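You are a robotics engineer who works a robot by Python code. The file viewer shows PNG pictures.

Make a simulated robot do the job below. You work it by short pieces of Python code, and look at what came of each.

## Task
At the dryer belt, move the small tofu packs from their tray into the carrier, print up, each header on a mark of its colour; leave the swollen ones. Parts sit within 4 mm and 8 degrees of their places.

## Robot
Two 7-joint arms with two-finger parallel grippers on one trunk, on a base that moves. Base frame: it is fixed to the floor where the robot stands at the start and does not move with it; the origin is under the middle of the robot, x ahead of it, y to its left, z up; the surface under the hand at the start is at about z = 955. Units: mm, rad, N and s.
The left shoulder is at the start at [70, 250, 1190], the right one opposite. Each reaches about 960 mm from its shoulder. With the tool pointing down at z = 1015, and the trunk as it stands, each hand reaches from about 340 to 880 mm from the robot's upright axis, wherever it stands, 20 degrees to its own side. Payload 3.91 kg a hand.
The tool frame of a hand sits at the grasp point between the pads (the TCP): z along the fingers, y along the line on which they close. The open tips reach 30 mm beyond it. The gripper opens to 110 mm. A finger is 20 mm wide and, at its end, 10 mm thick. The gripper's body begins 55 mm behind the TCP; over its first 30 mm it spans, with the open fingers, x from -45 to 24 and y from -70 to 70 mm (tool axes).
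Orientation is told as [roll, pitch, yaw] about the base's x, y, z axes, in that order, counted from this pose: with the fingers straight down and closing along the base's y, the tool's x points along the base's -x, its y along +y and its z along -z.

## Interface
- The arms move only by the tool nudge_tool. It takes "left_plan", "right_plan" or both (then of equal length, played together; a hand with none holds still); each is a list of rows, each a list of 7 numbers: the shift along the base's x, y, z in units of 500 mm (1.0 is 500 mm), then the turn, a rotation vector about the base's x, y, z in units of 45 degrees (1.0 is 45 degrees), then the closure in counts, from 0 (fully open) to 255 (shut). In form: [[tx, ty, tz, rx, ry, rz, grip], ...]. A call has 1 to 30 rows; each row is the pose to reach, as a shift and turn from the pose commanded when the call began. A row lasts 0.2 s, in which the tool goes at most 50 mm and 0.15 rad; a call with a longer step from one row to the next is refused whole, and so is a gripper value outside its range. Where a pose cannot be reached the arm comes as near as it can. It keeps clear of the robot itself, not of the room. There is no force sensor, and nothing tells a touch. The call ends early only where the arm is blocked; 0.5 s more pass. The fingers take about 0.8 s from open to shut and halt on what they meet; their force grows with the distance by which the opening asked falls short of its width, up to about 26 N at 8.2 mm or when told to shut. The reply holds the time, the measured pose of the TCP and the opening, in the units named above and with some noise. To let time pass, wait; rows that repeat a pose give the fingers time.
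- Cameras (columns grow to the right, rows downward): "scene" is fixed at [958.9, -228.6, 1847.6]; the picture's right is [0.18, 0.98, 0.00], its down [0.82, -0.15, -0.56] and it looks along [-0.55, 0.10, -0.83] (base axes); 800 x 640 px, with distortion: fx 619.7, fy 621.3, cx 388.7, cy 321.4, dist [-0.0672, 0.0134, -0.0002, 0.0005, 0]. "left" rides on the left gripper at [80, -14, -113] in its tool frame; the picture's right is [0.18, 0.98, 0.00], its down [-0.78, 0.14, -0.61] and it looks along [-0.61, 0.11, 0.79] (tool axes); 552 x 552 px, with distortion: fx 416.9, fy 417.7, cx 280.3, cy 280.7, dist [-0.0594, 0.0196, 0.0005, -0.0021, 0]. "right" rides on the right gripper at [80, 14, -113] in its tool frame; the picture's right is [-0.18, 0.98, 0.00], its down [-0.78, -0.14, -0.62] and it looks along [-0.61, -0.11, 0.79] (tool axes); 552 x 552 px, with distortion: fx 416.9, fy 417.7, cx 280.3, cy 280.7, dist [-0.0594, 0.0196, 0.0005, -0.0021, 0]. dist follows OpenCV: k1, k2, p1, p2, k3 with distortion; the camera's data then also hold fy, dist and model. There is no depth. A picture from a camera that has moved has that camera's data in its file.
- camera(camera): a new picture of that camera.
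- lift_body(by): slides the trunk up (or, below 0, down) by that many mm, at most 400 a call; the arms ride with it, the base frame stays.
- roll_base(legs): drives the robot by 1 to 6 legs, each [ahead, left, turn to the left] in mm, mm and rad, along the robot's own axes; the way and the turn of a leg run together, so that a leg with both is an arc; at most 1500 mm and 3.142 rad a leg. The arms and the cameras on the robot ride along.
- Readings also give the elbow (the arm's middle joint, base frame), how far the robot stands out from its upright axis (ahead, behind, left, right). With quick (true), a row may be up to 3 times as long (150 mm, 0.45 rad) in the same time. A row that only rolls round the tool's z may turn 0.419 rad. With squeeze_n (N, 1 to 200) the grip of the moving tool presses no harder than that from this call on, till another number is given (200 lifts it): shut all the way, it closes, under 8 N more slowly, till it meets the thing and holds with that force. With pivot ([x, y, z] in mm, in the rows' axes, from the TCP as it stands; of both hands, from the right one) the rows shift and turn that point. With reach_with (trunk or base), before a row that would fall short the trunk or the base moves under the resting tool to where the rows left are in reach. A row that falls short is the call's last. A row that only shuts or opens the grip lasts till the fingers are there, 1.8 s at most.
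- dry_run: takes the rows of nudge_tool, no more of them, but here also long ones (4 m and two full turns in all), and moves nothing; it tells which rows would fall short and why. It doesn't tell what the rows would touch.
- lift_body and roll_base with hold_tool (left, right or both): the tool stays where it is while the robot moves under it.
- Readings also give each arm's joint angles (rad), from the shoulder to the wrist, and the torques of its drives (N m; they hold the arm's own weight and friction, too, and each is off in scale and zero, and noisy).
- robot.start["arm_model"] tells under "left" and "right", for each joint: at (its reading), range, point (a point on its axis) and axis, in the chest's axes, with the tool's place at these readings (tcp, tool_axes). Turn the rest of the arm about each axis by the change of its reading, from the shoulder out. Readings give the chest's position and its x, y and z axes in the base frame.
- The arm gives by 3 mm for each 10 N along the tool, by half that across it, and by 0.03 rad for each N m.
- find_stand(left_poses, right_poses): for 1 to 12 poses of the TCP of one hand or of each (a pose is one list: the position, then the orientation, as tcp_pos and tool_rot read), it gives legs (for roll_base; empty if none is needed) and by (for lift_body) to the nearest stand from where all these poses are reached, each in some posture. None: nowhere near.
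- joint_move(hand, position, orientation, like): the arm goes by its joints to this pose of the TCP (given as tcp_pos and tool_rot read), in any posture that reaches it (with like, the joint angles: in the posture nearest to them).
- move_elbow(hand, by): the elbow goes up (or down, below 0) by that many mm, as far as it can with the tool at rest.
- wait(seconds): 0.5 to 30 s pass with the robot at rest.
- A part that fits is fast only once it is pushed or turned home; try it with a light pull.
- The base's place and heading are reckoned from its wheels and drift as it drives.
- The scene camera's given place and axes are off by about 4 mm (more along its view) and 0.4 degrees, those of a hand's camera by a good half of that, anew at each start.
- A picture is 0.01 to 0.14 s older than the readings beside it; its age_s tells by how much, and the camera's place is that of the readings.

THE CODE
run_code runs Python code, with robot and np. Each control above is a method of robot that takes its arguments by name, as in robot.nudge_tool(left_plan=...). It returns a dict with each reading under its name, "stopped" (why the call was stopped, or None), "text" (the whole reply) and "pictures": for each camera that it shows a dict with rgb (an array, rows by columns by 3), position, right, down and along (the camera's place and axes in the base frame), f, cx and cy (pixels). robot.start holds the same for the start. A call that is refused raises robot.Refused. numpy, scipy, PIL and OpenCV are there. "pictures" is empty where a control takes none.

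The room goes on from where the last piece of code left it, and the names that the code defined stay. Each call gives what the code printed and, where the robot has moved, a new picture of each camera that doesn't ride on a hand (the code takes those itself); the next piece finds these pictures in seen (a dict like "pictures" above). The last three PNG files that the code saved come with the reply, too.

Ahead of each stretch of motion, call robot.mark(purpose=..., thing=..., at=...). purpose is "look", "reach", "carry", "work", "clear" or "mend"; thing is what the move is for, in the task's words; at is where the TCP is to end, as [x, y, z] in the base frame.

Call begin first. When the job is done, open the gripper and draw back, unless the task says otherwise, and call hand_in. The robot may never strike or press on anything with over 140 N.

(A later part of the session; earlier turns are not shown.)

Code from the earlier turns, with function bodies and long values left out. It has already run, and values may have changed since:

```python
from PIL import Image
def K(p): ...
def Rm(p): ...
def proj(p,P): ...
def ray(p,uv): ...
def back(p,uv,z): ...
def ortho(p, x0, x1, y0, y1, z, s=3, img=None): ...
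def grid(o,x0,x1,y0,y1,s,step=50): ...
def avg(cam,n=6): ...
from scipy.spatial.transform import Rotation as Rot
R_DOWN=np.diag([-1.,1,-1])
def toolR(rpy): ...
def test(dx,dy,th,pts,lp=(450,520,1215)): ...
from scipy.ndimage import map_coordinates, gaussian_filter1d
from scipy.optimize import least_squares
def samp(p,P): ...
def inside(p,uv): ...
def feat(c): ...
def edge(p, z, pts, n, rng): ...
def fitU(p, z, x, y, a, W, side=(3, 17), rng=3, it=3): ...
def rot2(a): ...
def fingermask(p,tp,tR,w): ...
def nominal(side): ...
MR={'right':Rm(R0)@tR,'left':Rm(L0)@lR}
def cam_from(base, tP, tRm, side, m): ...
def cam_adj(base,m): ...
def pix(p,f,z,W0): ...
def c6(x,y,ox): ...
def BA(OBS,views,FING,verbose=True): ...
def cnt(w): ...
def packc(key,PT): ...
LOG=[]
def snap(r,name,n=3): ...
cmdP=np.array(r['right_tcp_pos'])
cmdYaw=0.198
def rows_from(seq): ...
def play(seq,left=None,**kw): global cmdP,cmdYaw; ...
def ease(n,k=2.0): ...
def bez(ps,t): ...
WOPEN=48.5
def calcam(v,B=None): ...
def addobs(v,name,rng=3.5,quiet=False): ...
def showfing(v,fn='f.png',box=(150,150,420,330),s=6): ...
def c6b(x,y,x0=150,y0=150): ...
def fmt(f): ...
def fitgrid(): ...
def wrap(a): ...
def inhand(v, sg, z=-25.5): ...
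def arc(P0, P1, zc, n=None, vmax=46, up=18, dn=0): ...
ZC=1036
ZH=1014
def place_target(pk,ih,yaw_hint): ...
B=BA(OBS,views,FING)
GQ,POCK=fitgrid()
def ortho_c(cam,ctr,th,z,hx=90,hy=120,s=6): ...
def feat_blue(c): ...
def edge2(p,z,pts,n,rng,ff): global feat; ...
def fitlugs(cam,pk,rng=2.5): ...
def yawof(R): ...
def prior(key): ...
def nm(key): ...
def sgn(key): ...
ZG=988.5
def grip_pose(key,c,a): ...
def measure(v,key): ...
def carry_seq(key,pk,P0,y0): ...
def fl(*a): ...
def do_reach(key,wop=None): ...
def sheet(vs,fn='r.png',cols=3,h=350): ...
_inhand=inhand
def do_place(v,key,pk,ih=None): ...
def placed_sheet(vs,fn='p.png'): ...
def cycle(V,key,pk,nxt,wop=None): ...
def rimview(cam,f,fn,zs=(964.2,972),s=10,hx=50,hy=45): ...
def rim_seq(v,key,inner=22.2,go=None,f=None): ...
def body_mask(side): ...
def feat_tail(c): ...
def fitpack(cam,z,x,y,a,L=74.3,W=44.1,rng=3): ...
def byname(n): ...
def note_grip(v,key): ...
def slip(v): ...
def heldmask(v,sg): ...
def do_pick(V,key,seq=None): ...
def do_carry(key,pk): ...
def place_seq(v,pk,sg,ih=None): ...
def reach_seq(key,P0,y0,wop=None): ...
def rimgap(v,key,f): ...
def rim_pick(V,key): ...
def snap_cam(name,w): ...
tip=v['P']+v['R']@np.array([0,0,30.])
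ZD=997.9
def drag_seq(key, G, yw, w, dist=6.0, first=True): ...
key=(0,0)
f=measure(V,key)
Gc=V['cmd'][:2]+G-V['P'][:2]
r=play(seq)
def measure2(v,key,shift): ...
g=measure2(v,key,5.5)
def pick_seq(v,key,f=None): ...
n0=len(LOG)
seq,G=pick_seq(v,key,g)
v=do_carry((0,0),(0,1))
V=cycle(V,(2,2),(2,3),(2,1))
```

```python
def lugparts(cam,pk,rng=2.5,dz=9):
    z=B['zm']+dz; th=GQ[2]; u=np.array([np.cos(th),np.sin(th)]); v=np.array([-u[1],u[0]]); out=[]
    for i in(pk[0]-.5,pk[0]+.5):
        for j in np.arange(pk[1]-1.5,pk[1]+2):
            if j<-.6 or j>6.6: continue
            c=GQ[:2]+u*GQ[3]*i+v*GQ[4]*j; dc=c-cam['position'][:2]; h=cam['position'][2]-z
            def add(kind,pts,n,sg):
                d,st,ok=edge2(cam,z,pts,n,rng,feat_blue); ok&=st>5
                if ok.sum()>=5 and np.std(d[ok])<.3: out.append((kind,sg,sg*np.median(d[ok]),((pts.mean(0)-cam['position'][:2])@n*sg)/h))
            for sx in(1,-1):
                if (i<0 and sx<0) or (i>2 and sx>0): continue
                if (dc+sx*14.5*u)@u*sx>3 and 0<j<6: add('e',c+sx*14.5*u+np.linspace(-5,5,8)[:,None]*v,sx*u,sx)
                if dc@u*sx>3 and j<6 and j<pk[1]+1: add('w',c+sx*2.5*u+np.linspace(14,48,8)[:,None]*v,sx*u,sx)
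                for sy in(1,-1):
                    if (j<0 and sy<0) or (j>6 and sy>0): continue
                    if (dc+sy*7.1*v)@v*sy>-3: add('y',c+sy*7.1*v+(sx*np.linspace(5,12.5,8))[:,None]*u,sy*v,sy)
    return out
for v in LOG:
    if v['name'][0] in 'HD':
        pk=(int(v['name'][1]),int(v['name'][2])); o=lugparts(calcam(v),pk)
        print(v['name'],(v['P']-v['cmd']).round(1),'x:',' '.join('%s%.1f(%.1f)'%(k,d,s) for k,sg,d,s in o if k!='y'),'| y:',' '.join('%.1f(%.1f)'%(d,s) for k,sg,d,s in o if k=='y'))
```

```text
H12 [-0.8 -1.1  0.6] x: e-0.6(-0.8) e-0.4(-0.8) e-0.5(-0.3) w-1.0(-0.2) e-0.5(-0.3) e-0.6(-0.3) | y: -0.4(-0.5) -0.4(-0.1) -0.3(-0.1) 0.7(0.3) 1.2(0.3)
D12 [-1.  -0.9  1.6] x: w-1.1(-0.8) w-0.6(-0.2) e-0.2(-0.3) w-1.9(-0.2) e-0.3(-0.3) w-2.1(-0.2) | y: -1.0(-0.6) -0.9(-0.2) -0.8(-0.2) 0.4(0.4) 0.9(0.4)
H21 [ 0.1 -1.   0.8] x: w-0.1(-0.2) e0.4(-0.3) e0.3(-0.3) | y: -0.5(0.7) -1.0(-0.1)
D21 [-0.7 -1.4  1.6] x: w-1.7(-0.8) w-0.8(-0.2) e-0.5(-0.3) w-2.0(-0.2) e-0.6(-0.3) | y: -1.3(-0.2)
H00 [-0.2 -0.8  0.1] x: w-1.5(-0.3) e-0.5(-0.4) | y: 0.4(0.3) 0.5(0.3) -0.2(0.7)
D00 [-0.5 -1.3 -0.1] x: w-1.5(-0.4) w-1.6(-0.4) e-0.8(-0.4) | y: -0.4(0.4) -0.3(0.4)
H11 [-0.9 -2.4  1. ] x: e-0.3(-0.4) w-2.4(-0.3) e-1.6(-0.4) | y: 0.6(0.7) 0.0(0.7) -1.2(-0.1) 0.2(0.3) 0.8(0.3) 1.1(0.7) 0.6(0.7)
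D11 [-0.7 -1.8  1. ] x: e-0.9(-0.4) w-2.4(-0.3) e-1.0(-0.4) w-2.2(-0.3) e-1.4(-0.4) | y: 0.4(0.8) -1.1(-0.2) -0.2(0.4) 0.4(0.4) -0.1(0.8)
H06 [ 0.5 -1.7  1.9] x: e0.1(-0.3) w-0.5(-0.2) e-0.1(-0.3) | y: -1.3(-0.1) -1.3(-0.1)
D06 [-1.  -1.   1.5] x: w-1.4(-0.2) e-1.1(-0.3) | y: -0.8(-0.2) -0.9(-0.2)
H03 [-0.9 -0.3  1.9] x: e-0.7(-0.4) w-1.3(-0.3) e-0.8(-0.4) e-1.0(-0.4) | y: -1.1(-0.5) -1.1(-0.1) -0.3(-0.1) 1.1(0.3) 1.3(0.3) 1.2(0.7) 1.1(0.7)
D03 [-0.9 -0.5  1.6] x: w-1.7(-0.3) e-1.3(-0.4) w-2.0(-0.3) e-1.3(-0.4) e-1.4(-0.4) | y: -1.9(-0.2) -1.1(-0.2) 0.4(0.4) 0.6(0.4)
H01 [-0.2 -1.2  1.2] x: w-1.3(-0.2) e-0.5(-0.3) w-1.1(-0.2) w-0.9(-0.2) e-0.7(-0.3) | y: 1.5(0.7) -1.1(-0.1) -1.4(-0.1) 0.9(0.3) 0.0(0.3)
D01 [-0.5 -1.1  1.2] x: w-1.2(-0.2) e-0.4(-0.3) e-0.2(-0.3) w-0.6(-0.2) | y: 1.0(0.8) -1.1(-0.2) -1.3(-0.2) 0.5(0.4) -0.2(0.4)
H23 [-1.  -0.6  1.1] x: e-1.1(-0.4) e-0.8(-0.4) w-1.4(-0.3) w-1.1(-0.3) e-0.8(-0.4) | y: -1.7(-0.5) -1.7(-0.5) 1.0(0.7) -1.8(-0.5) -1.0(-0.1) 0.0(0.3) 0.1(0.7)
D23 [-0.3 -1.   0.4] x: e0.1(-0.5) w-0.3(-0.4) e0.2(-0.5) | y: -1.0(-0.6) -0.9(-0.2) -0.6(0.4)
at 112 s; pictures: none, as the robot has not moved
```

```python
def fitlugs(cam,pk):
    o=lugparts(cam,pk); ex=[d for k,sg,d,s in o if k=='e']+[d+.6 for k,sg,d,s in o if k=='w']; ey=[d-.75*sg for k,sg,d,s in o if k=='y']
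    if len(ex)+len(ey)<2: return None
    mx=np.median(ex)+.6 if ex else 0; my=np.median(ey) if ey else 0
    if max(abs(mx),abs(my))>1.6: print('  lugs far from model',mx,my); return None
    sh=np.array([-.5+.6*mx,.65*my]); return dict(c=POCK[pk]+rot2(GQ[2])@sh,sh=sh.round(2),n=(len(ex),len(ey)))
def reach_seq(key,P0,y0,wop=None):
    c,a=prior(key); G,yw=grip_pose(key,c+[-0.5,-0.4],a)
    if key[1] in(0,7): G=G+(1 if key[1]==0 else -1)*rot2(yw+np.pi)@np.array([0,10.2])
    pts,fr=arc(P0,[*(G-[-0.3,-1.0]),ZH],ZC-4)
    return [(p_,y0+(yw-y0)*f_,cnt(WOPEN)) for p_,f_ in zip(pts,fr)],G
def slide_pick(V,key):
    f=measure(V,key); G,yw=grip_pose(key,np.array([f['x'],f['y']]),f['a']); s=1 if key[1]==0 else -1
    Gc=cmdP[:2]+G-V['P'][:2]; yw=cmdYaw+.8*wrap(yw-yawof(V['R']))
    seq=drag_seq(key,Gc,yw,V['w']); C=seq[-1][0]
    seq[-2:]=[([seq[-2][0][0],seq[-2][0][1]+s*1.0,ZD+9],yw,cnt(WOPEN)),([C[0],C[1]+s*1.0,ZD+9],yw,cnt(WOPEN))]
    robot.mark(purpose='work',thing=nm(key),at=fl(G[0],G[1]+s*6.5,1008))
    r=play(seq); v=snap(r,'S%d%d'%key); assert not r['stopped']
    g=measure2(v,key,s*6.5); assert g and s*(g['y']-f['y'])>4.5,'not slid'
    seq,G=pick_seq(v,key,g); robot.mark(purpose='reach',thing=nm(key),at=fl(*G,990))
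    return do_pick(v,key,seq)
n0=len(LOG)
V=cycle(V,(2,1),(1,0),(2,0))
slide_pick(V,(2,0)); v=do_carry((2,0),(2,0)); do_place(v,(2,0),(2,0)); V=do_reach((0,4)); measure(V,(0,4))
placed_sheet(LOG[n0:])
```

```text
pack (2, 1) {'x': 654.104, 'y': -136.177, 'a': -0.038, 'W': 44.288, 'L': 74.6, 'res': 0.094, 'n': [16, 0, 32, 20]} vs prior [ 1.38 -0.78]
  shift [ 2.13 -0.66] 0.0011
G21 cmd [ 645.5 -135.1  988.5] -3.18 | tcp-cmd [-0.5 -1.2  1.5] [-0.0019  0.0021 -0.    ] | cam-cmd [-1.3 -1.3  1.5] [-0.0047  0.0012  0.0013] w 41.7 stopped None
  at grip {'x': -10.085, 'y': -0.04, 'a': 3.142, 'W': 44.611, 'L': 74.6, 'res': 0.11, 'n': [16, 0, 19, 16]}
H10 cmd [ 539.7 -656.  1014. ] -3.176 | tcp-cmd [-1.4 -2.  -0.8] [-0.0019  0.0021 -0.0046] | cam-cmd [-1.3 -1.9  0.2] [-0.0033  0.0015 -0.0034] w 41.7 stopped None
  slip [0. 0.] 0.96 lugs {'c': array([ 548.6662, -657.7349]), 'sh': array([-0.89, -0.68]), 'n': (2, 3)}
  shift [0.23 0.51] 0.004
D10 cmd [ 539.9 -655.5  990. ] -3.173 | tcp-cmd [-1.2 -0.4  1.1] [-0.002   0.0011 -0.0003] | cam-cmd [-2.8 -1.9  1.2] [-0.0032 -0.0003  0.0018] w 48.8 stopped None
  dz 1.3 t 120.3
P20 cmd [ 658.1 -183.4 1014. ] -3.159 | tcp-cmd [ 0.3 -0.3  0.8] [ 0.004   0.0019 -0.0038] | cam-cmd [-1.8 -1.   1.7] [ 0.0029 -0.0018 -0.003 ] w 48.8 stopped None
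  pack (2, 0) {'x': 648.554, 'y': -194.579, 'a': 3.128, 'W': 44.146, 'L': 74.609, 'res': 0.02, 'n': [17, 19, 11, 34]} vs prior [-0.53 -0.59]
S20 cmd [ 658.3 -187.6 1006.9] -3.154 | tcp-cmd [-0.5 -1.   2. ] [ 0.004   0.0019 -0.0027] | cam-cmd [-0.4 -1.8  1.5] [0.0004 0.0004 0.0003] w 48.8 stopped None
  pack (2, 0) {'x': 649.1, 'y': -189.01, 'a': 3.127, 'W': 44.056, 'L': 74.545, 'res': 0.077, 'n': [19, 19, 17, 34]} vs prior [0.02 4.98]
  shift [ 0.24 -0.18] -0.0017
G20 cmd [ 658.6 -187.7  988.5] -3.155 | tcp-cmd [-2.  -1.2  1. ] [-0.     -0.001  -0.0003] | cam-cmd [-1.8 -1.4  1.4] [-0.0012 -0.0016  0.0008] w 41.6 stopped None
  at grip {'x': 9.013, 'y': -0.239, 'a': -0.002, 'W': 44.343, 'L': 74.835, 'res': 0.037, 'n': [19, 19, 7, 20]}
H20 cmd [ 641.7 -659.6 1014. ] -3.174 | tcp-cmd [-0.9 -1.3  1. ] [-0.0039  0.0041  0.0019] | cam-cmd [-0.1 -2.3  2. ] [-0.0047  0.0023  0.0025] w 41.6 stopped None
  slip [0. 0.] 0.99 lugs {'c': array([ 632.1617, -660.1511]), 'sh': array([-0.32, -0.26]), 'n': (3, 2)}
  shift [-0.04  0.74] -0.0022
D20 cmd [ 641.7 -658.9  990. ] -3.176 | tcp-cmd [-0.7 -1.5  2.4] [-0.002  -0.0009  0.0044] | cam-cmd [-1.8 -1.8  1.9] [-0.0014 -0.0021  0.0043] w 48.8 stopped None
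  dz -0.2 t 134.4
P04 cmd [ 480.9   46.4 1014. ] -3.215 | tcp-cmd [ 0.1 -1.4  0.2] [-0.0022 -0.0028  0.0032] | cam-cmd [-0.6 -2.1  1.7] [-0.0022 -0.0028  0.0046] w 48.8 stopped None
  pack (0, 4) {'x': 490.052, 'y': 44.024, 'a': -0.078, 'W': 43.883, 'L': 74.6, 'res': 0.089, 'n': [19, 0, 34, 30]} vs prior [-0.03 -1.14]
at 140 s; pictures: scene, p.png
```

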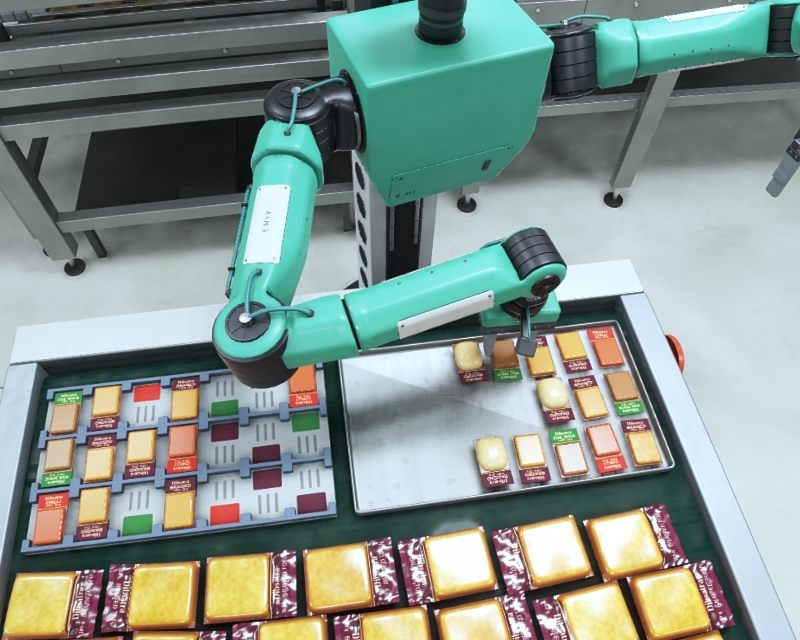

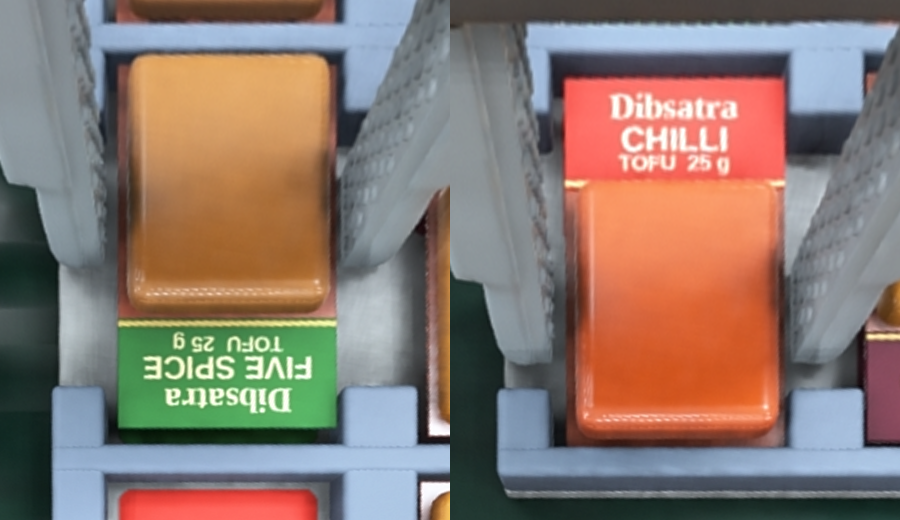

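```python
def yline(cam,z,f):
    u=np.array([np.cos(f['a']),np.sin(f['a'])]); v=np.array([-u[1],u[0]]); c=np.array([f['x'],f['y']])
    t=np.arange(12.5,20.5,.05); s=np.linspace(-18,18,37); P=c+t[None,:,None]*u+s[:,None,None]*v
    col,_=samp(cam,np.concatenate([P,np.full(P.shape[:2]+(1,),z)],-1)); g=gaussian_filter1d((col[...,0]*.5+col[...,1]).mean(0),4)
    g=g-gaussian_filter1d(g,30,mode='nearest'); return t[g.argmax()]
for n in('G13','G12','G02','G00','G21'):
    v=byname(n); zf=B['zh']-990.1; cam=cam_from(v['p'],np.zeros(3),R_DOWN,'right',B['mount']); f=_inhand(v,-1,zf); print(n,round(f['x'],2),round(yline(cam,zf,f),2))
ims=[byname(n)['p']['rgb'][40:330,170:410] for n in('G21','H10','D10')]
Image.fromarray(np.hstack(ims)).resize((1440,580),Image.LANCZOS).save('r.png')
o=[ortho_c(calcam(byname(n)),POCK[1,0]+[15,0],GQ[2],B['zm']+8,70,45,6) for n in('H20','D20')]
Image.fromarray(np.hstack(o)).save('o1.png')
def sceneview(fn='o2.png'):
    p=avg('scene',5); cam=cam_adj(p,B['x'][:6]); o=ortho_c(cam,POCK[1,3],GQ[2],966,135,230,3); Image.fromarray(o).save(fn); return cam
sceneview();
```

```text
G13 -8.4 16.0
G12 -8.1 16.05
G02 -8.41 16.05
G00 -9.86 16.1
G21 -10.09 12.5
at 140 s; pictures: r.png, o1.png, o2.png
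```

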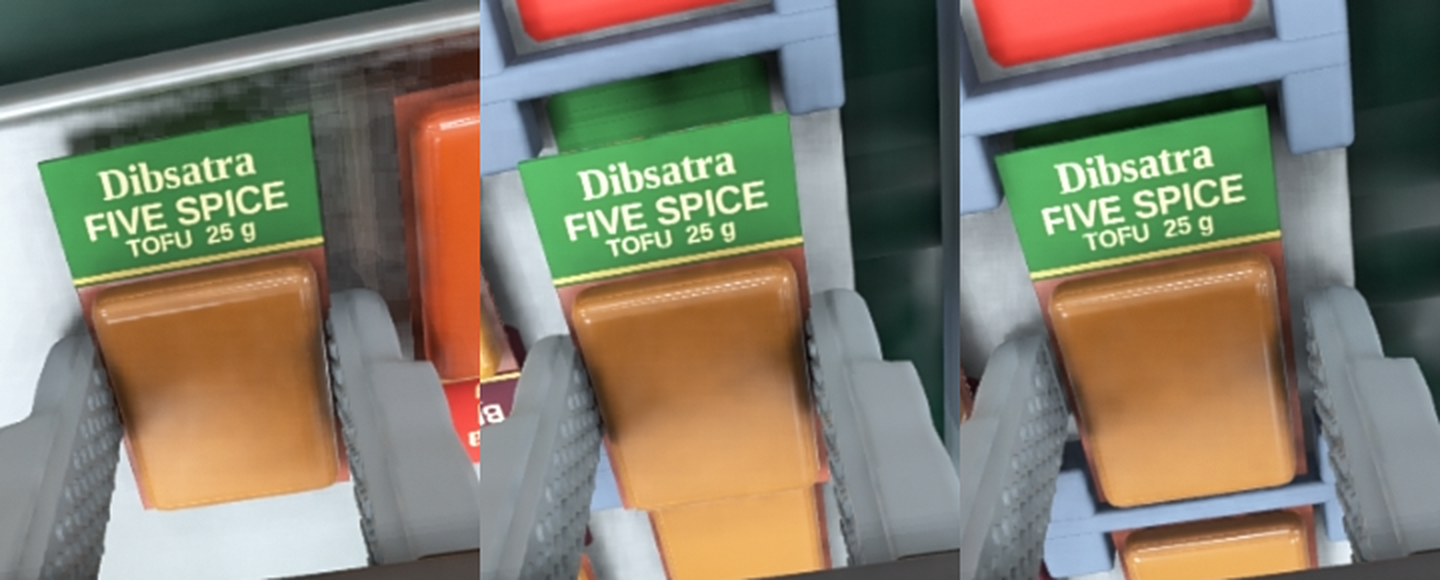

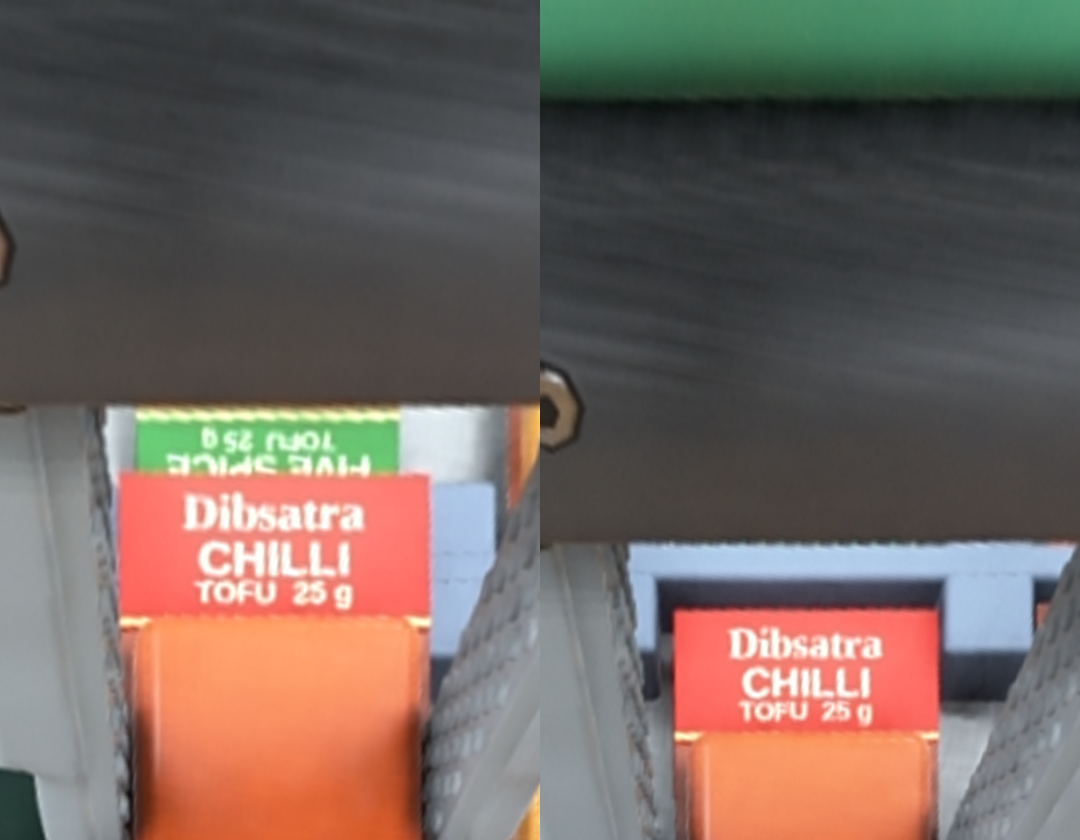

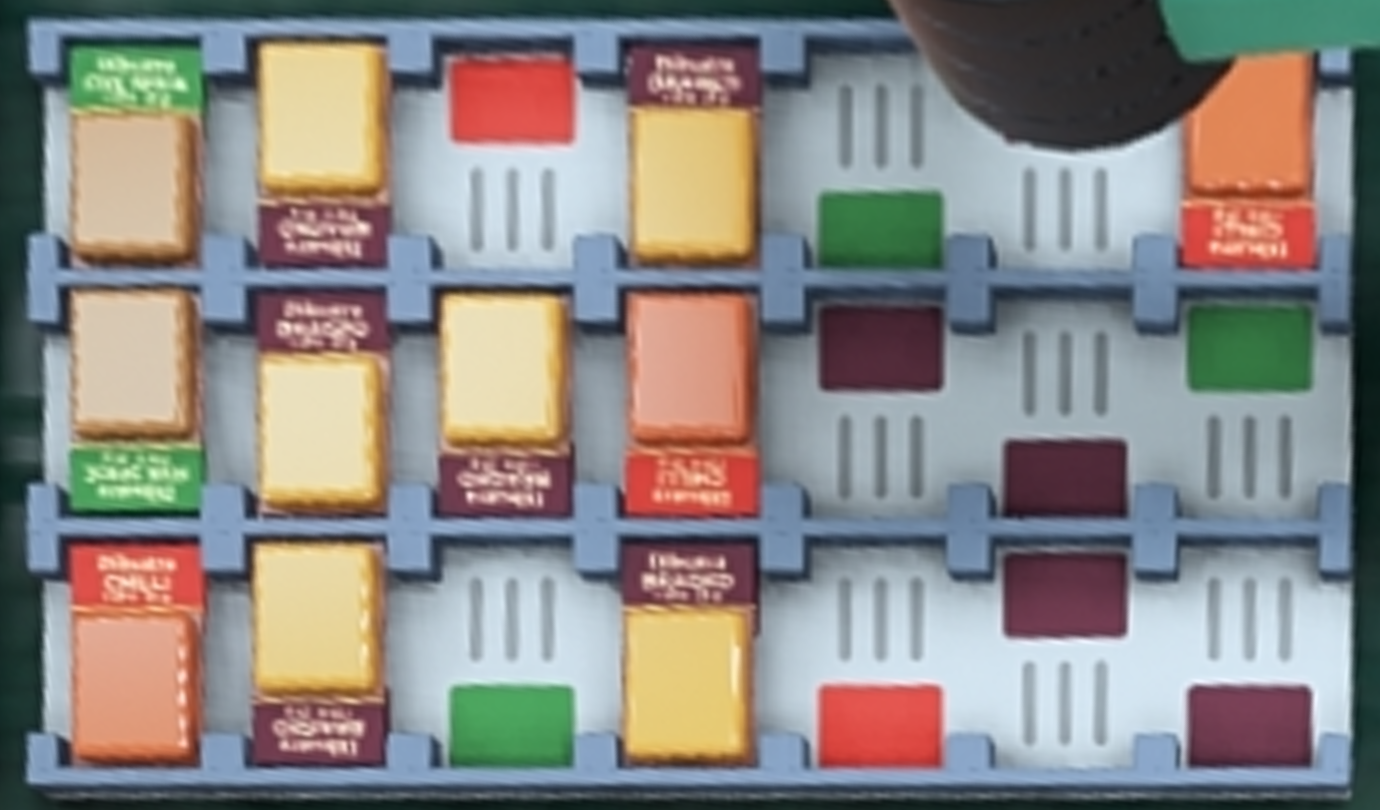

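```python
def yline(cam,z,f):
    u=np.array([np.cos(f['a']),np.sin(f['a'])]); v=np.array([-u[1],u[0]]); c=np.array([f['x'],f['y']])
    t=np.arange(10.5,21.5,.05); s=np.r_[np.linspace(-21,-15,13),np.linspace(15,21,13)]; P=c+t[None,:,None]*u+s[:,None,None]*v
    col,_=samp(cam,np.concatenate([P,np.full(P.shape[:2]+(1,),z)],-1)); g=np.median(np.minimum(col[...,0],col[...,1]*1.2),0)
    g=gaussian_filter1d(g,5); k=22; rid=np.minimum(g[k:-k]-g[:-2*k],g[k:-k]-g[2*k:]); i=rid.argmax()+k
    i=i-10+g[i-10:i+11].argmax(); return t[i],rid.max()
_fitpack=fitpack
def fitpack(cam,z,x,y,a,L=74.6,W=44.1,rng=3):
    f=_fitpack(cam,z,x,y,a,L,W,rng)
    if f:
        u=np.array([np.cos(f['a']),np.sin(f['a'])])
        if (cam['position'][:2]-[f['x'],f['y']])@u>0:
            t,st=yline(cam,z,f); f['yl']=t-16.05; f['st']=st
            if st>20: f['x']+=u[0]*(t-16.05); f['y']+=u[1]*(t-16.05)
    return f
for n in('G13','G12','G02','G00','G21'): print(n,fmt(_inhand(byname(n),-1,B['zh']-990.1)))
measure(byname('P21'),(2,1)); f=measure(V,(0,4))
assert abs(f['yl'])<.4
n0=len(LOG)
V=cycle(V,(0,4),(0,4),(0,5))
V=cycle(V,(0,5),(0,5),(0,6)); measure(V,(0,6))
placed_sheet(LOG[n0:])
```

```text
G13 {'x': -8.348, 'y': -0.229, 'a': 3.141, 'W': 44.449, 'L': 74.6, 'res': 0.028, 'n': [19, 0, 20, 16], 'yl': -0.05, 'st': 111.619}
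G12 {'x': -8.096, 'y': -0.129, 'a': 3.141, 'W': 44.239, 'L': 74.6, 'res': 0.02, 'n': [19, 0, 21, 16], 'yl': 0.0, 'st': 121.566}
G02 {'x': -8.406, 'y': -0.143, 'a': 3.146, 'W': 44.14, 'L': 74.6, 'res': 0.032, 'n': [19, 0, 21, 16], 'yl': 0.0, 'st': 106.083}
G00 {'x': -9.913, 'y': -0.125, 'a': 3.146, 'W': 44.168, 'L': 74.6, 'res': 0.012, 'n': [19, 0, 21, 17], 'yl': 0.05, 'st': 104.859}
G21 {'x': -6.341, 'y': -0.042, 'a': 3.142, 'W': 44.633, 'L': 74.6, 'res': 0.111, 'n': [16, 0, 19, 16], 'yl': -3.75, 'st': 82.891}
  pack (2, 1) {'x': 650.707, 'y': -136.049, 'a': -0.038, 'W': 44.288, 'L': 74.6, 'res': 0.094, 'n': [16, 0, 32, 20], 'yl': -3.4, 'st': 70.942} vs prior [-2.02 -0.66]
  pack (0, 4) {'x': 490.102, 'y': 44.02, 'a': -0.078, 'W': 43.883, 'L': 74.6, 'res': 0.089, 'n': [19, 0, 34, 30], 'yl': 0.05, 'st': 75.82} vs prior [ 0.02 -1.14]
  pack (0, 4) {'x': 490.102, 'y': 44.02, 'a': -0.078, 'W': 43.883, 'L': 74.6, 'res': 0.089, 'n': [19, 0, 34, 30], 'yl': 0.05, 'st': 75.82} vs prior [ 0.02 -1.14]
  shift [0.49 0.04] -0.0078
G04 cmd [481.4  46.5 988.5] -3.222 | tcp-cmd [-2.1 -1.7  0.5] [-0.0028  0.0022  0.0024] | cam-cmd [-2.4 -2.8  1.4] [-0.0028  0.0003  0.0021] w 41.7 stopped None
  at grip {'x': -9.155, 'y': -0.309, 'a': 3.154, 'W': 44.377, 'L': 74.6, 'res': 0.048, 'n': [19, 0, 20, 16], 'yl': -0.1, 'st': 79.328}
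H04 cmd [ 466.1 -405.7 1014. ] -3.188 | tcp-cmd [-0.8 -0.3  1. ] [ 0.0009 -0.002  -0.0061] | cam-cmd [-0.7 -1.2  1.2] [-0.0015 -0.003  -0.006 ] w 41.7 stopped None
  slip [0. 0.] 0.97 lugs {'c': array([ 474.6338, -407.0189]), 'sh': array([-0.44, -0.42]), 'n': (5, 6)}
  shift [ 0.13 -0.46] 0.0061
D04 cmd [ 466.3 -406.2  990. ] -3.184 | tcp-cmd [-0.2 -0.3  1.9] [ 0.      0.     -0.0014] | cam-cmd [-0.8 -1.5  1.2] [-0.0004 -0.0023 -0.0007] w 48.3 stopped None
  dz 1.6 t 147.1
P05 cmd [ 500.   101.7 1014. ] -3.192 | tcp-cmd [-0.8  0.2  0.8] [ 0.0022  0.0039 -0.0018] | cam-cmd [-0.9 -1.7  0.3] [-0.0002  0.0012 -0.0017] w 48.3 stopped None
  pack (0, 5) {'x': 490.641, 'y': 101.059, 'a': 3.092, 'W': 43.863, 'L': 75.042, 'res': 0.086, 'n': [19, 17, 18, 34]} vs prior [-0.59 -0.45]
  shift [ 0.48 -0.32] 0.0026
G05 cmd [500.5 101.3 988.5] -3.19 | tcp-cmd [-1.7 -1.7  1.3] [-0.0029  0.0012 -0.0038] | cam-cmd [-0.9 -1.6  0.7] [-0.0045 -0.0005 -0.0021] w 41.3 stopped None
  at grip {'x': 8.381, 'y': -0.153, 'a': 0.002, 'W': 44.027, 'L': 74.701, 'res': 0.054, 'n': [19, 19, 7, 20]}
H05 cmd [ 485.8 -344.4 1014. ] -3.177 | tcp-cmd [ 0.4 -0.3  0.3] [ 0.0029 -0.0021  0.0023] | cam-cmd [-0.7 -1.4  1.3] [ 0.0019 -0.0015  0.0038] w 41.3 stopped None
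  slip [0. 0.] 1.0 lugs {'c': array([ 476.3596, -344.784 ]), 'sh': array([-0.83, -0.11]), 'n': (2, 6)}
  shift [-0.9  -0.03] -0.0031
D05 cmd [ 484.9 -344.4  990. ] -3.18 | tcp-cmd [0.  0.3 0.9] [ 0.002  -0.0011 -0.0016] | cam-cmd [ 0.3 -0.1  1.3] [ 0.0003 -0.0022 -0.0012] w 48.3 stopped None
  dz 1.1 t 159.0
P06 cmd [ 484.9  161.1 1014. ] -3.157 | tcp-cmd [ 0.3 -2.2  0.8] [-0.004   0.0021  0.0005] | cam-cmd [-0.2 -1.4  0.5] [-0.0046 -0.0004  0.0028] w 48.3 stopped None
  pack (0, 6) {'x': 493.696, 'y': 158.754, 'a': -0.006, 'W': 43.789, 'L': 74.6, 'res': 0.057, 'n': [19, 0, 34, 20], 'yl': 0.1, 'st': 104.508} vs prior [-0.38 -1.65]
at 163 s; pictures: scene, p.png
```

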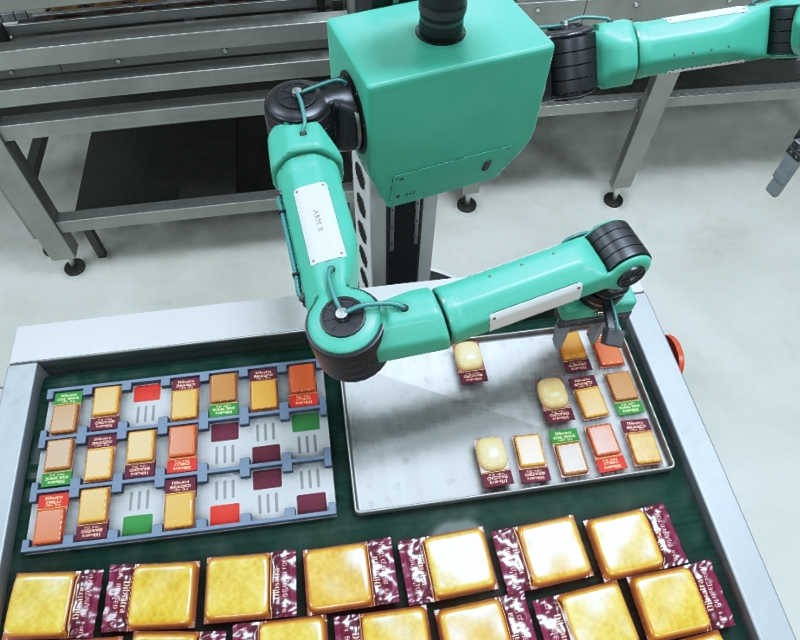

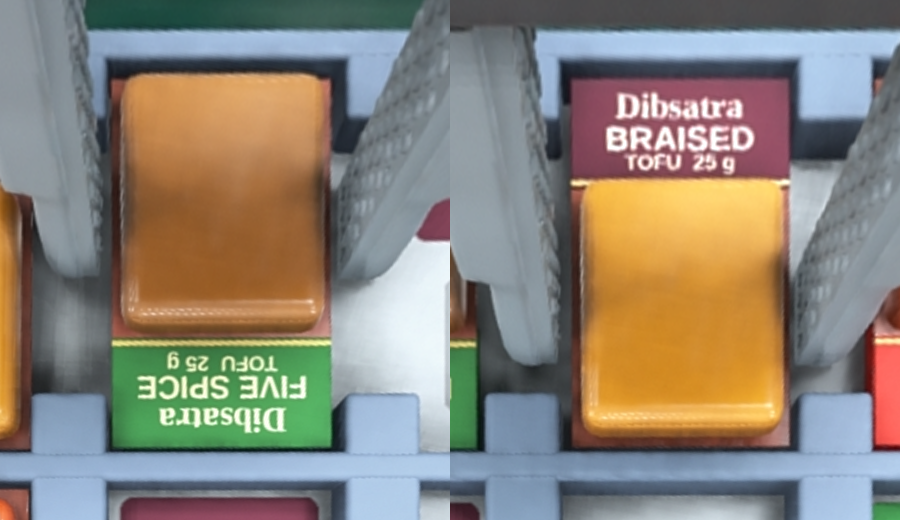

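```python
_play=play
def play(seq,left=None,**kw):
    if len(seq)>6:
        t=robot.dry_run(right_plan=[[float(v) for v in q] for q in rows_from(seq)])['text']
        assert 'every row' in t,t
    return _play(seq,left,**kw)
n0=len(LOG)
V=cycle(V,(0,6),(1,5),(0,7)); f=measure(V,(0,7))
Image.fromarray(V['p']['rgb'][:360]).resize((1104,720),Image.LANCZOS).save('r.png')
placed_sheet(LOG[n0:])
```

```text
pack (0, 6) {'x': 493.696, 'y': 158.754, 'a': -0.006, 'W': 43.789, 'L': 74.6, 'res': 0.057, 'n': [19, 0, 34, 20], 'yl': 0.1, 'st': 104.508} vs prior [-0.38 -1.65]
  shift [-0.27 -0.53] 0.0079
G06 cmd [484.6 160.6 988.5] -3.15 | tcp-cmd [-1.  -2.   1.2] [-0.003   0.003  -0.0058] | cam-cmd [-0.2 -1.1  1.3] [-0.0036  0.0012 -0.004 ] w 41.4 stopped None
  at grip {'x': -8.953, 'y': -0.18, 'a': 3.143, 'W': 44.142, 'L': 74.6, 'res': 0.029, 'n': [19, 0, 20, 16], 'yl': 0.0, 'st': 115.908}
H15 cmd [ 551.4 -346.6 1014. ] -3.177 | tcp-cmd [-1.  -0.9  0.1] [-0.0011 -0.002  -0.0019] | cam-cmd [-1.7 -2.5  2.6] [-0.0034 -0.0045 -0.0017] w 41.4 stopped None
  slip [0. 0.] 0.99 lugs {'c': array([ 559.6575, -347.7138]), 'sh': array([-0.44, -0.21]), 'n': (6, 6)}
  shift [0.66 0.73] 0.0018
D15 cmd [ 552.  -345.8  990. ] -3.176 | tcp-cmd [-0.7 -0.2  1.8] [-0.001  -0.001  -0.0032] | cam-cmd [-1.4 -0.6  0.3] [-0.0041 -0.0047 -0.0024] w 48.6 stopped None
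  dz 1.6 t 171.5
P07 cmd [ 503.   207.1 1014. ] -3.205 | tcp-cmd [-1.  -0.6  1.3] [-0.0028  0.0032 -0.0023] | cam-cmd [-0.9 -2.6  2.1] [-0.0037  0.0017 -0.0008] w 48.6 stopped None
  pack (0, 7) None vs prior None
Traceback (most recent call last):
  File "code40", line 9, in <module>
    V=cycle(V,(0,6),(1,5),(0,7)); f=measure(V,(0,7))
                                    ~~~~~~~^^^^^^^^^
  File "code22", line 18, in measure
    assert f and abs(f['W']-44.1)<.9 and f['res']<.2 and np.hypot(f['x']-c[0],f['y']-c[1])<3.5
           ^^^^^^^^^^^^^^^^^^^^^^^^^^^^^^^^^^^^^^^^^^^^^^^^^^^^^^^^^^^^^^^^^^^^^^^^^^^^^^^^^^^
AssertionError
at 176 s; pictures: scene
```

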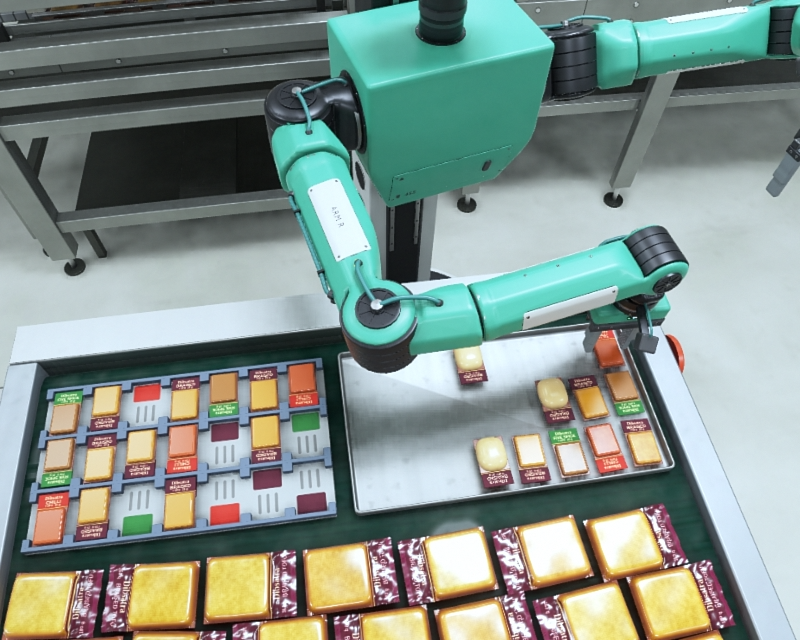

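```python
cam=calcam(V); c,a=prior((0,7)); print(c,a,V['P'],cam['position'])
rimview(cam,dict(x=c[0],y=c[1],a=a),'o1.png',zs=(964.2,),s=8,hx=60,hy=60)
Image.fromarray(V['p']['rgb'][:360]).resize((1104,720),Image.LANCZOS).save('r.png')
placed_sheet(LOG[n0:])
```

```text
[494.8498 217.2052] 3.078292091370299 [ 502.037   205.4887 1015.6805] [ 580.5098  185.7983 1126.8818]
at 176 s; pictures: o1.png, r.png, p.png
```

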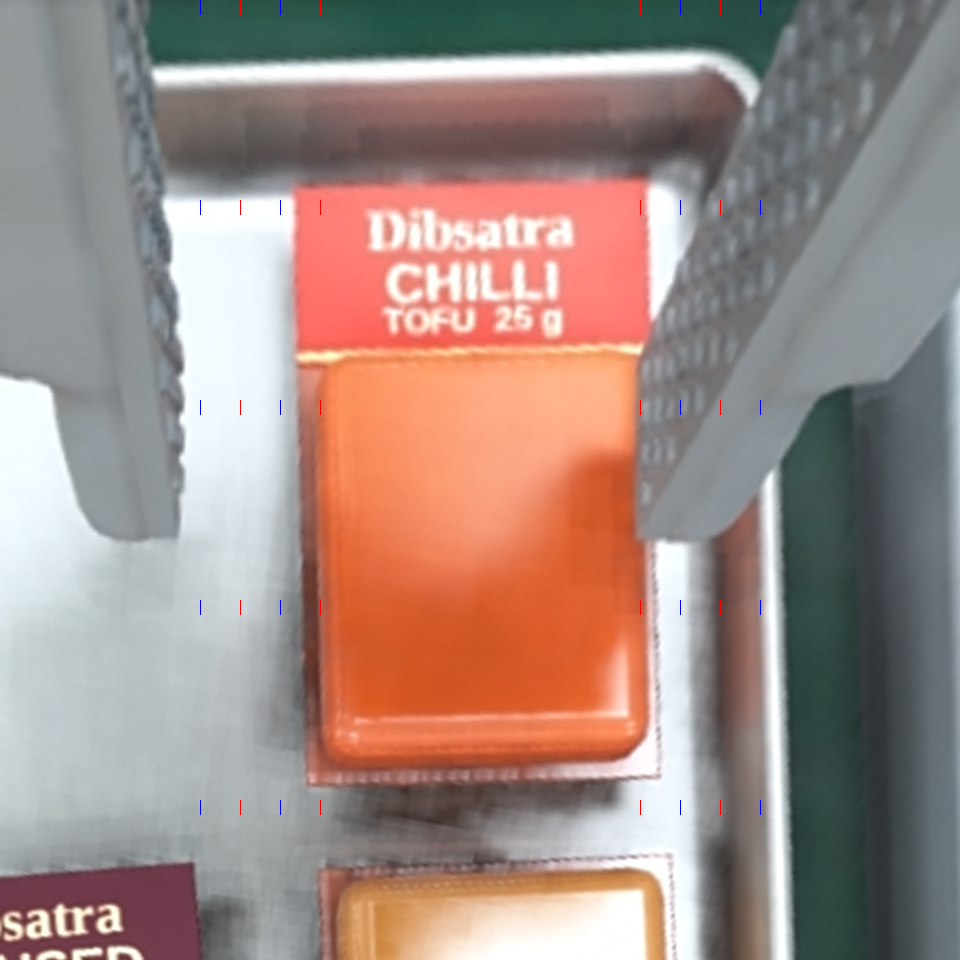

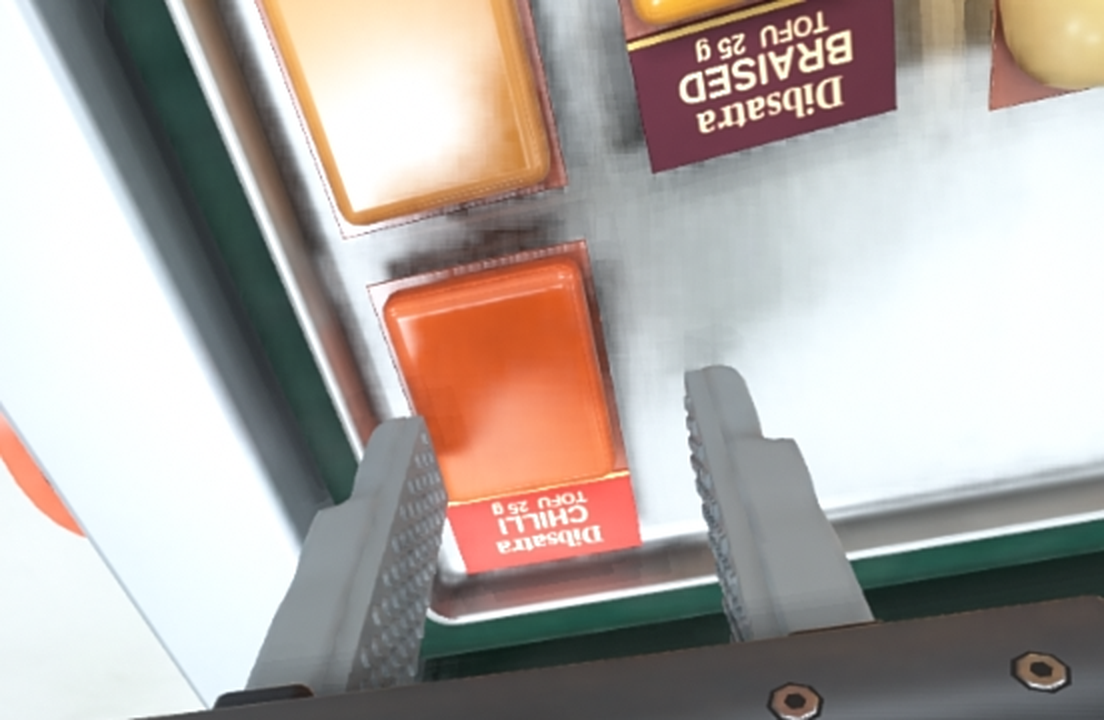

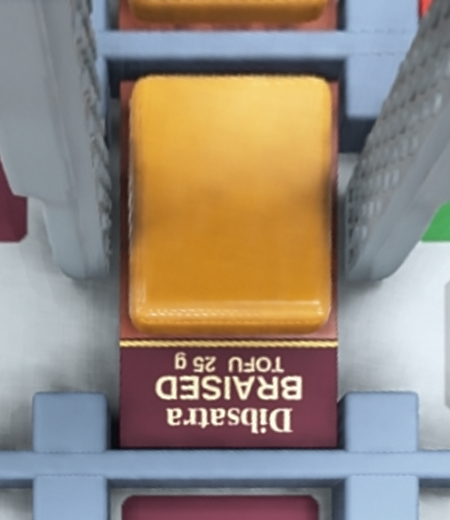

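```python
def _fitpack(cam,z,x,y,a,L=74.6,W=44.1,rng=3):
    for k in range(4):
        u=np.array([np.cos(a),np.sin(a)]); v=np.array([-u[1],u[0]]); c=np.array([x,y]); A=[];b=[];cn=[]
        for sg in(1,-1):
            e=c+sg*L/2*u; d3=np.r_[e,z]-cam['position']
            use=sg==1 or (d3[:2]@(sg*u))/-d3[2]<0.35
            s=np.linspace(-W/2+4,W/2-4,19); d,st,ok=edge2(cam,z,e+s[:,None]*v,sg*u,rng,feat if sg==1 else feat_tail); ok&=(st>5)&use
            if ok.mean()<.4: ok[:]=False
            A+=[[sg,0,-sg*si,0,.5] for si in s[ok]]; b+=list(d[ok]); cn.append(ok.sum())
        for sg in(1,-1):
            s=np.linspace(-L/2+3,L/2-2,34); pts=c+s[:,None]*u+sg*W/2*v
            d,st,ok=edge(cam,z,pts,sg*v,rng); d2,st2,ok2=edge2(cam,z,pts,sg*v,rng,feat_tail); bd=s<L/2-21
            d[bd],st[bd],ok[bd]=d2[bd],st2[bd],ok2[bd]; ok&=st>5
            d3=np.r_[c+sg*W/2*v,z]-cam['position']
            if (d3[:2]@(sg*v))/-d3[2]>0.3: ok&=s>L/2-19
            A+=[[0,sg,sg*si,.5,0] for si in s[ok]]; b+=list(d[ok]); cn.append(ok.sum())
        if cn[0]+cn[1]<6 or (min(cn[2:])<4 and max(cn[2:])<18): return None
        A=np.array(A+[[0,0,0,0,.5],[0,0,0,.5,0]]);b=np.array(b+[0,0])
        q=least_squares(lambda q:A@q-b,np.zeros(5),loss='soft_l1',f_scale=0.1).x
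        x,y=c+q[0]*u+q[1]*v; a+=q[2]; rng=max(rng*.6,1.2)
    return dict(x=x,y=y,a=a,W=W+q[3],L=L+q[4],res=np.median(np.abs(A@q-b)),n=cn)
n0=len(LOG)
slide_pick(V,(0,7)); v=do_carry((0,7),(0,2)); do_place(v,(0,7),(0,2)); V=do_reach((1,6)); measure(V,(1,6))
placed_sheet(LOG[n0:])
```

```text
pack (0, 7) {'x': 495.063, 'y': 216.701, 'a': 3.1, 'W': 44.187, 'L': 75.469, 'res': 0.072, 'n': [19, 17, 34, 1]} vs prior [ 0.21 -0.5 ]
S07 cmd [ 504.8  211.4 1006.9] -3.186 | tcp-cmd [ 0.1 -1.7  2.5] [-0.0012 -0.004  -0.0021] | cam-cmd [-0.1 -2.5  1.2] [-0.0043 -0.0024 -0.0015] w 48.6 stopped None
  pack (0, 7) {'x': 495.817, 'y': 211.197, 'a': 3.101, 'W': 44.106, 'L': 75.321, 'res': 0.097, 'n': [19, 19, 34, 21]} vs prior [ 0.97 -6.01]
  shift [0.01 1.54] 0.0058
G07 cmd [504.8 212.9 988.5] -3.181 | tcp-cmd [-0.2 -0.4  1. ] [-0.0031 -0.0019  0.0013] | cam-cmd [-0.7 -0.9  0. ] [-0.0036 -0.0039  0.0031] w 41.8 stopped None
  at grip {'x': 8.623, 'y': -0.262, 'a': -0.002, 'W': 44.106, 'L': 75.38, 'res': 0.052, 'n': [19, 19, 7, 20]}
H02 cmd [ 479.7 -530.2 1014. ] -3.174 | tcp-cmd [ 0.3 -2.7  0.1] [0.     0.001  0.0027] | cam-cmd [ 0.7 -0.5 -0.4] [-0.0008 -0.0014  0.004 ] w 41.8 stopped None
  slip [0. 0.] 0.99 lugs {'c': array([ 470.6678, -530.7233]), 'sh': array([-0.2 , -0.29]), 'n': (5, 7)}
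  shift [-0.91  0.55] -0.0033
D02 cmd [ 478.8 -529.6  990. ] -3.176 | tcp-cmd [-0.3 -1.4  0. ] [ 0.      0.     -0.0039] | cam-cmd [-0.5 -1.4  0.4] [-0.0013  0.0002 -0.0026] w 48.5 stopped None
  dz 0.0 t 187.2
P16 cmd [ 586.2  158.8 1014. ] -3.135 | tcp-cmd [-0.7 -1.4  1.5] [ 0.002  -0.002  -0.0017] | cam-cmd [-1.1 -2.   1.2] [ 0.0015 -0.0039  0.0012] w 48.5 stopped None
  pack (1, 6) {'x': 576.692, 'y': 156.926, 'a': 3.155, 'W': 44.034, 'L': 74.555, 'res': 0.037, 'n': [19, 19, 18, 34]} vs prior [-0.67 -1.23]
at 192 s; pictures: scene, p.png
```

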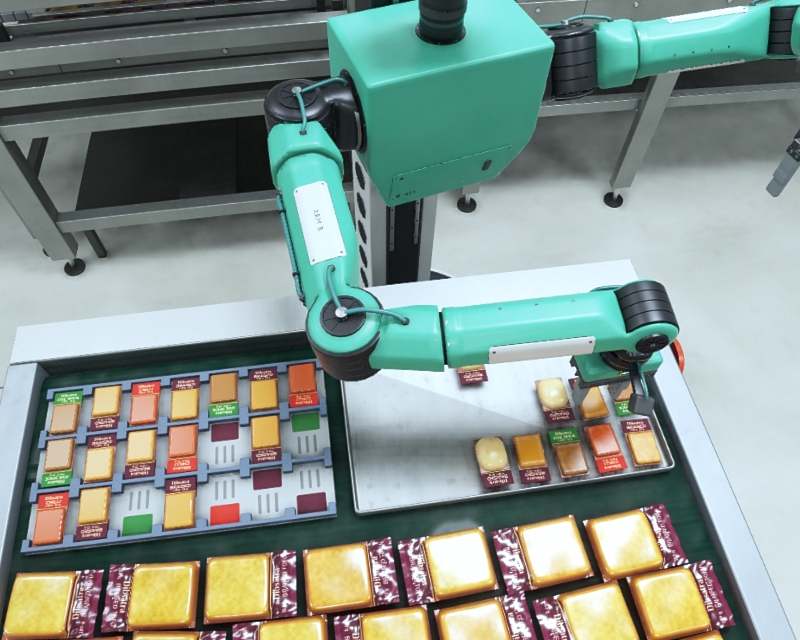

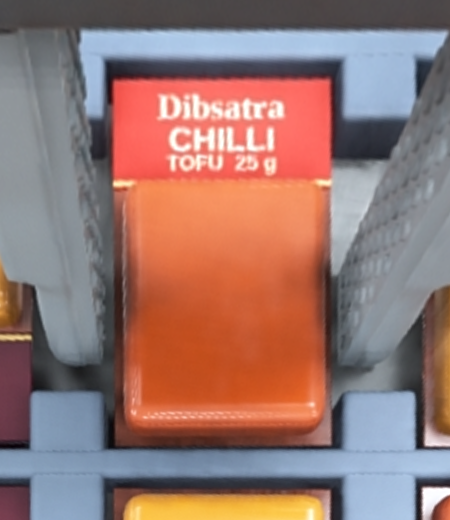

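```python
f=measure(V,(1,6)); cam=calcam(V); print(cam['position'])
rimview(cam,f,'o1.png',zs=(964.2,968.7),s=7,hx=55,hy=62)
print(fmt(fitpack(cam,B['zh'],*(prior((1,7))[0]+[-.6,-1.2]),prior((1,7))[1])))
c2=B['C']['R2']; rimview(c2,dict(x=f['x'],y=f['y']-40,a=f['a']),'o2.png',zs=(964.2,968.7),s=7,hx=55,hy=62); print(c2['position'])
```

```text
pack (1, 6) {'x': 576.692, 'y': 156.926, 'a': 3.155, 'W': 44.034, 'L': 74.555, 'res': 0.037, 'n': [19, 19, 18, 34]} vs prior [-0.67 -1.23]
[ 664.3681  142.4269 1126.8888]
{'x': 578.374, 'y': 214.866, 'a': -0.021, 'W': 44.695, 'L': 74.6, 'res': 0.095, 'n': [18, 0, 8, 12], 'yl': -3.55, 'st': 43.562}
[ 504.9746   58.7796 1130.9289]
at 192 s; pictures: o1.png, o2.png
```

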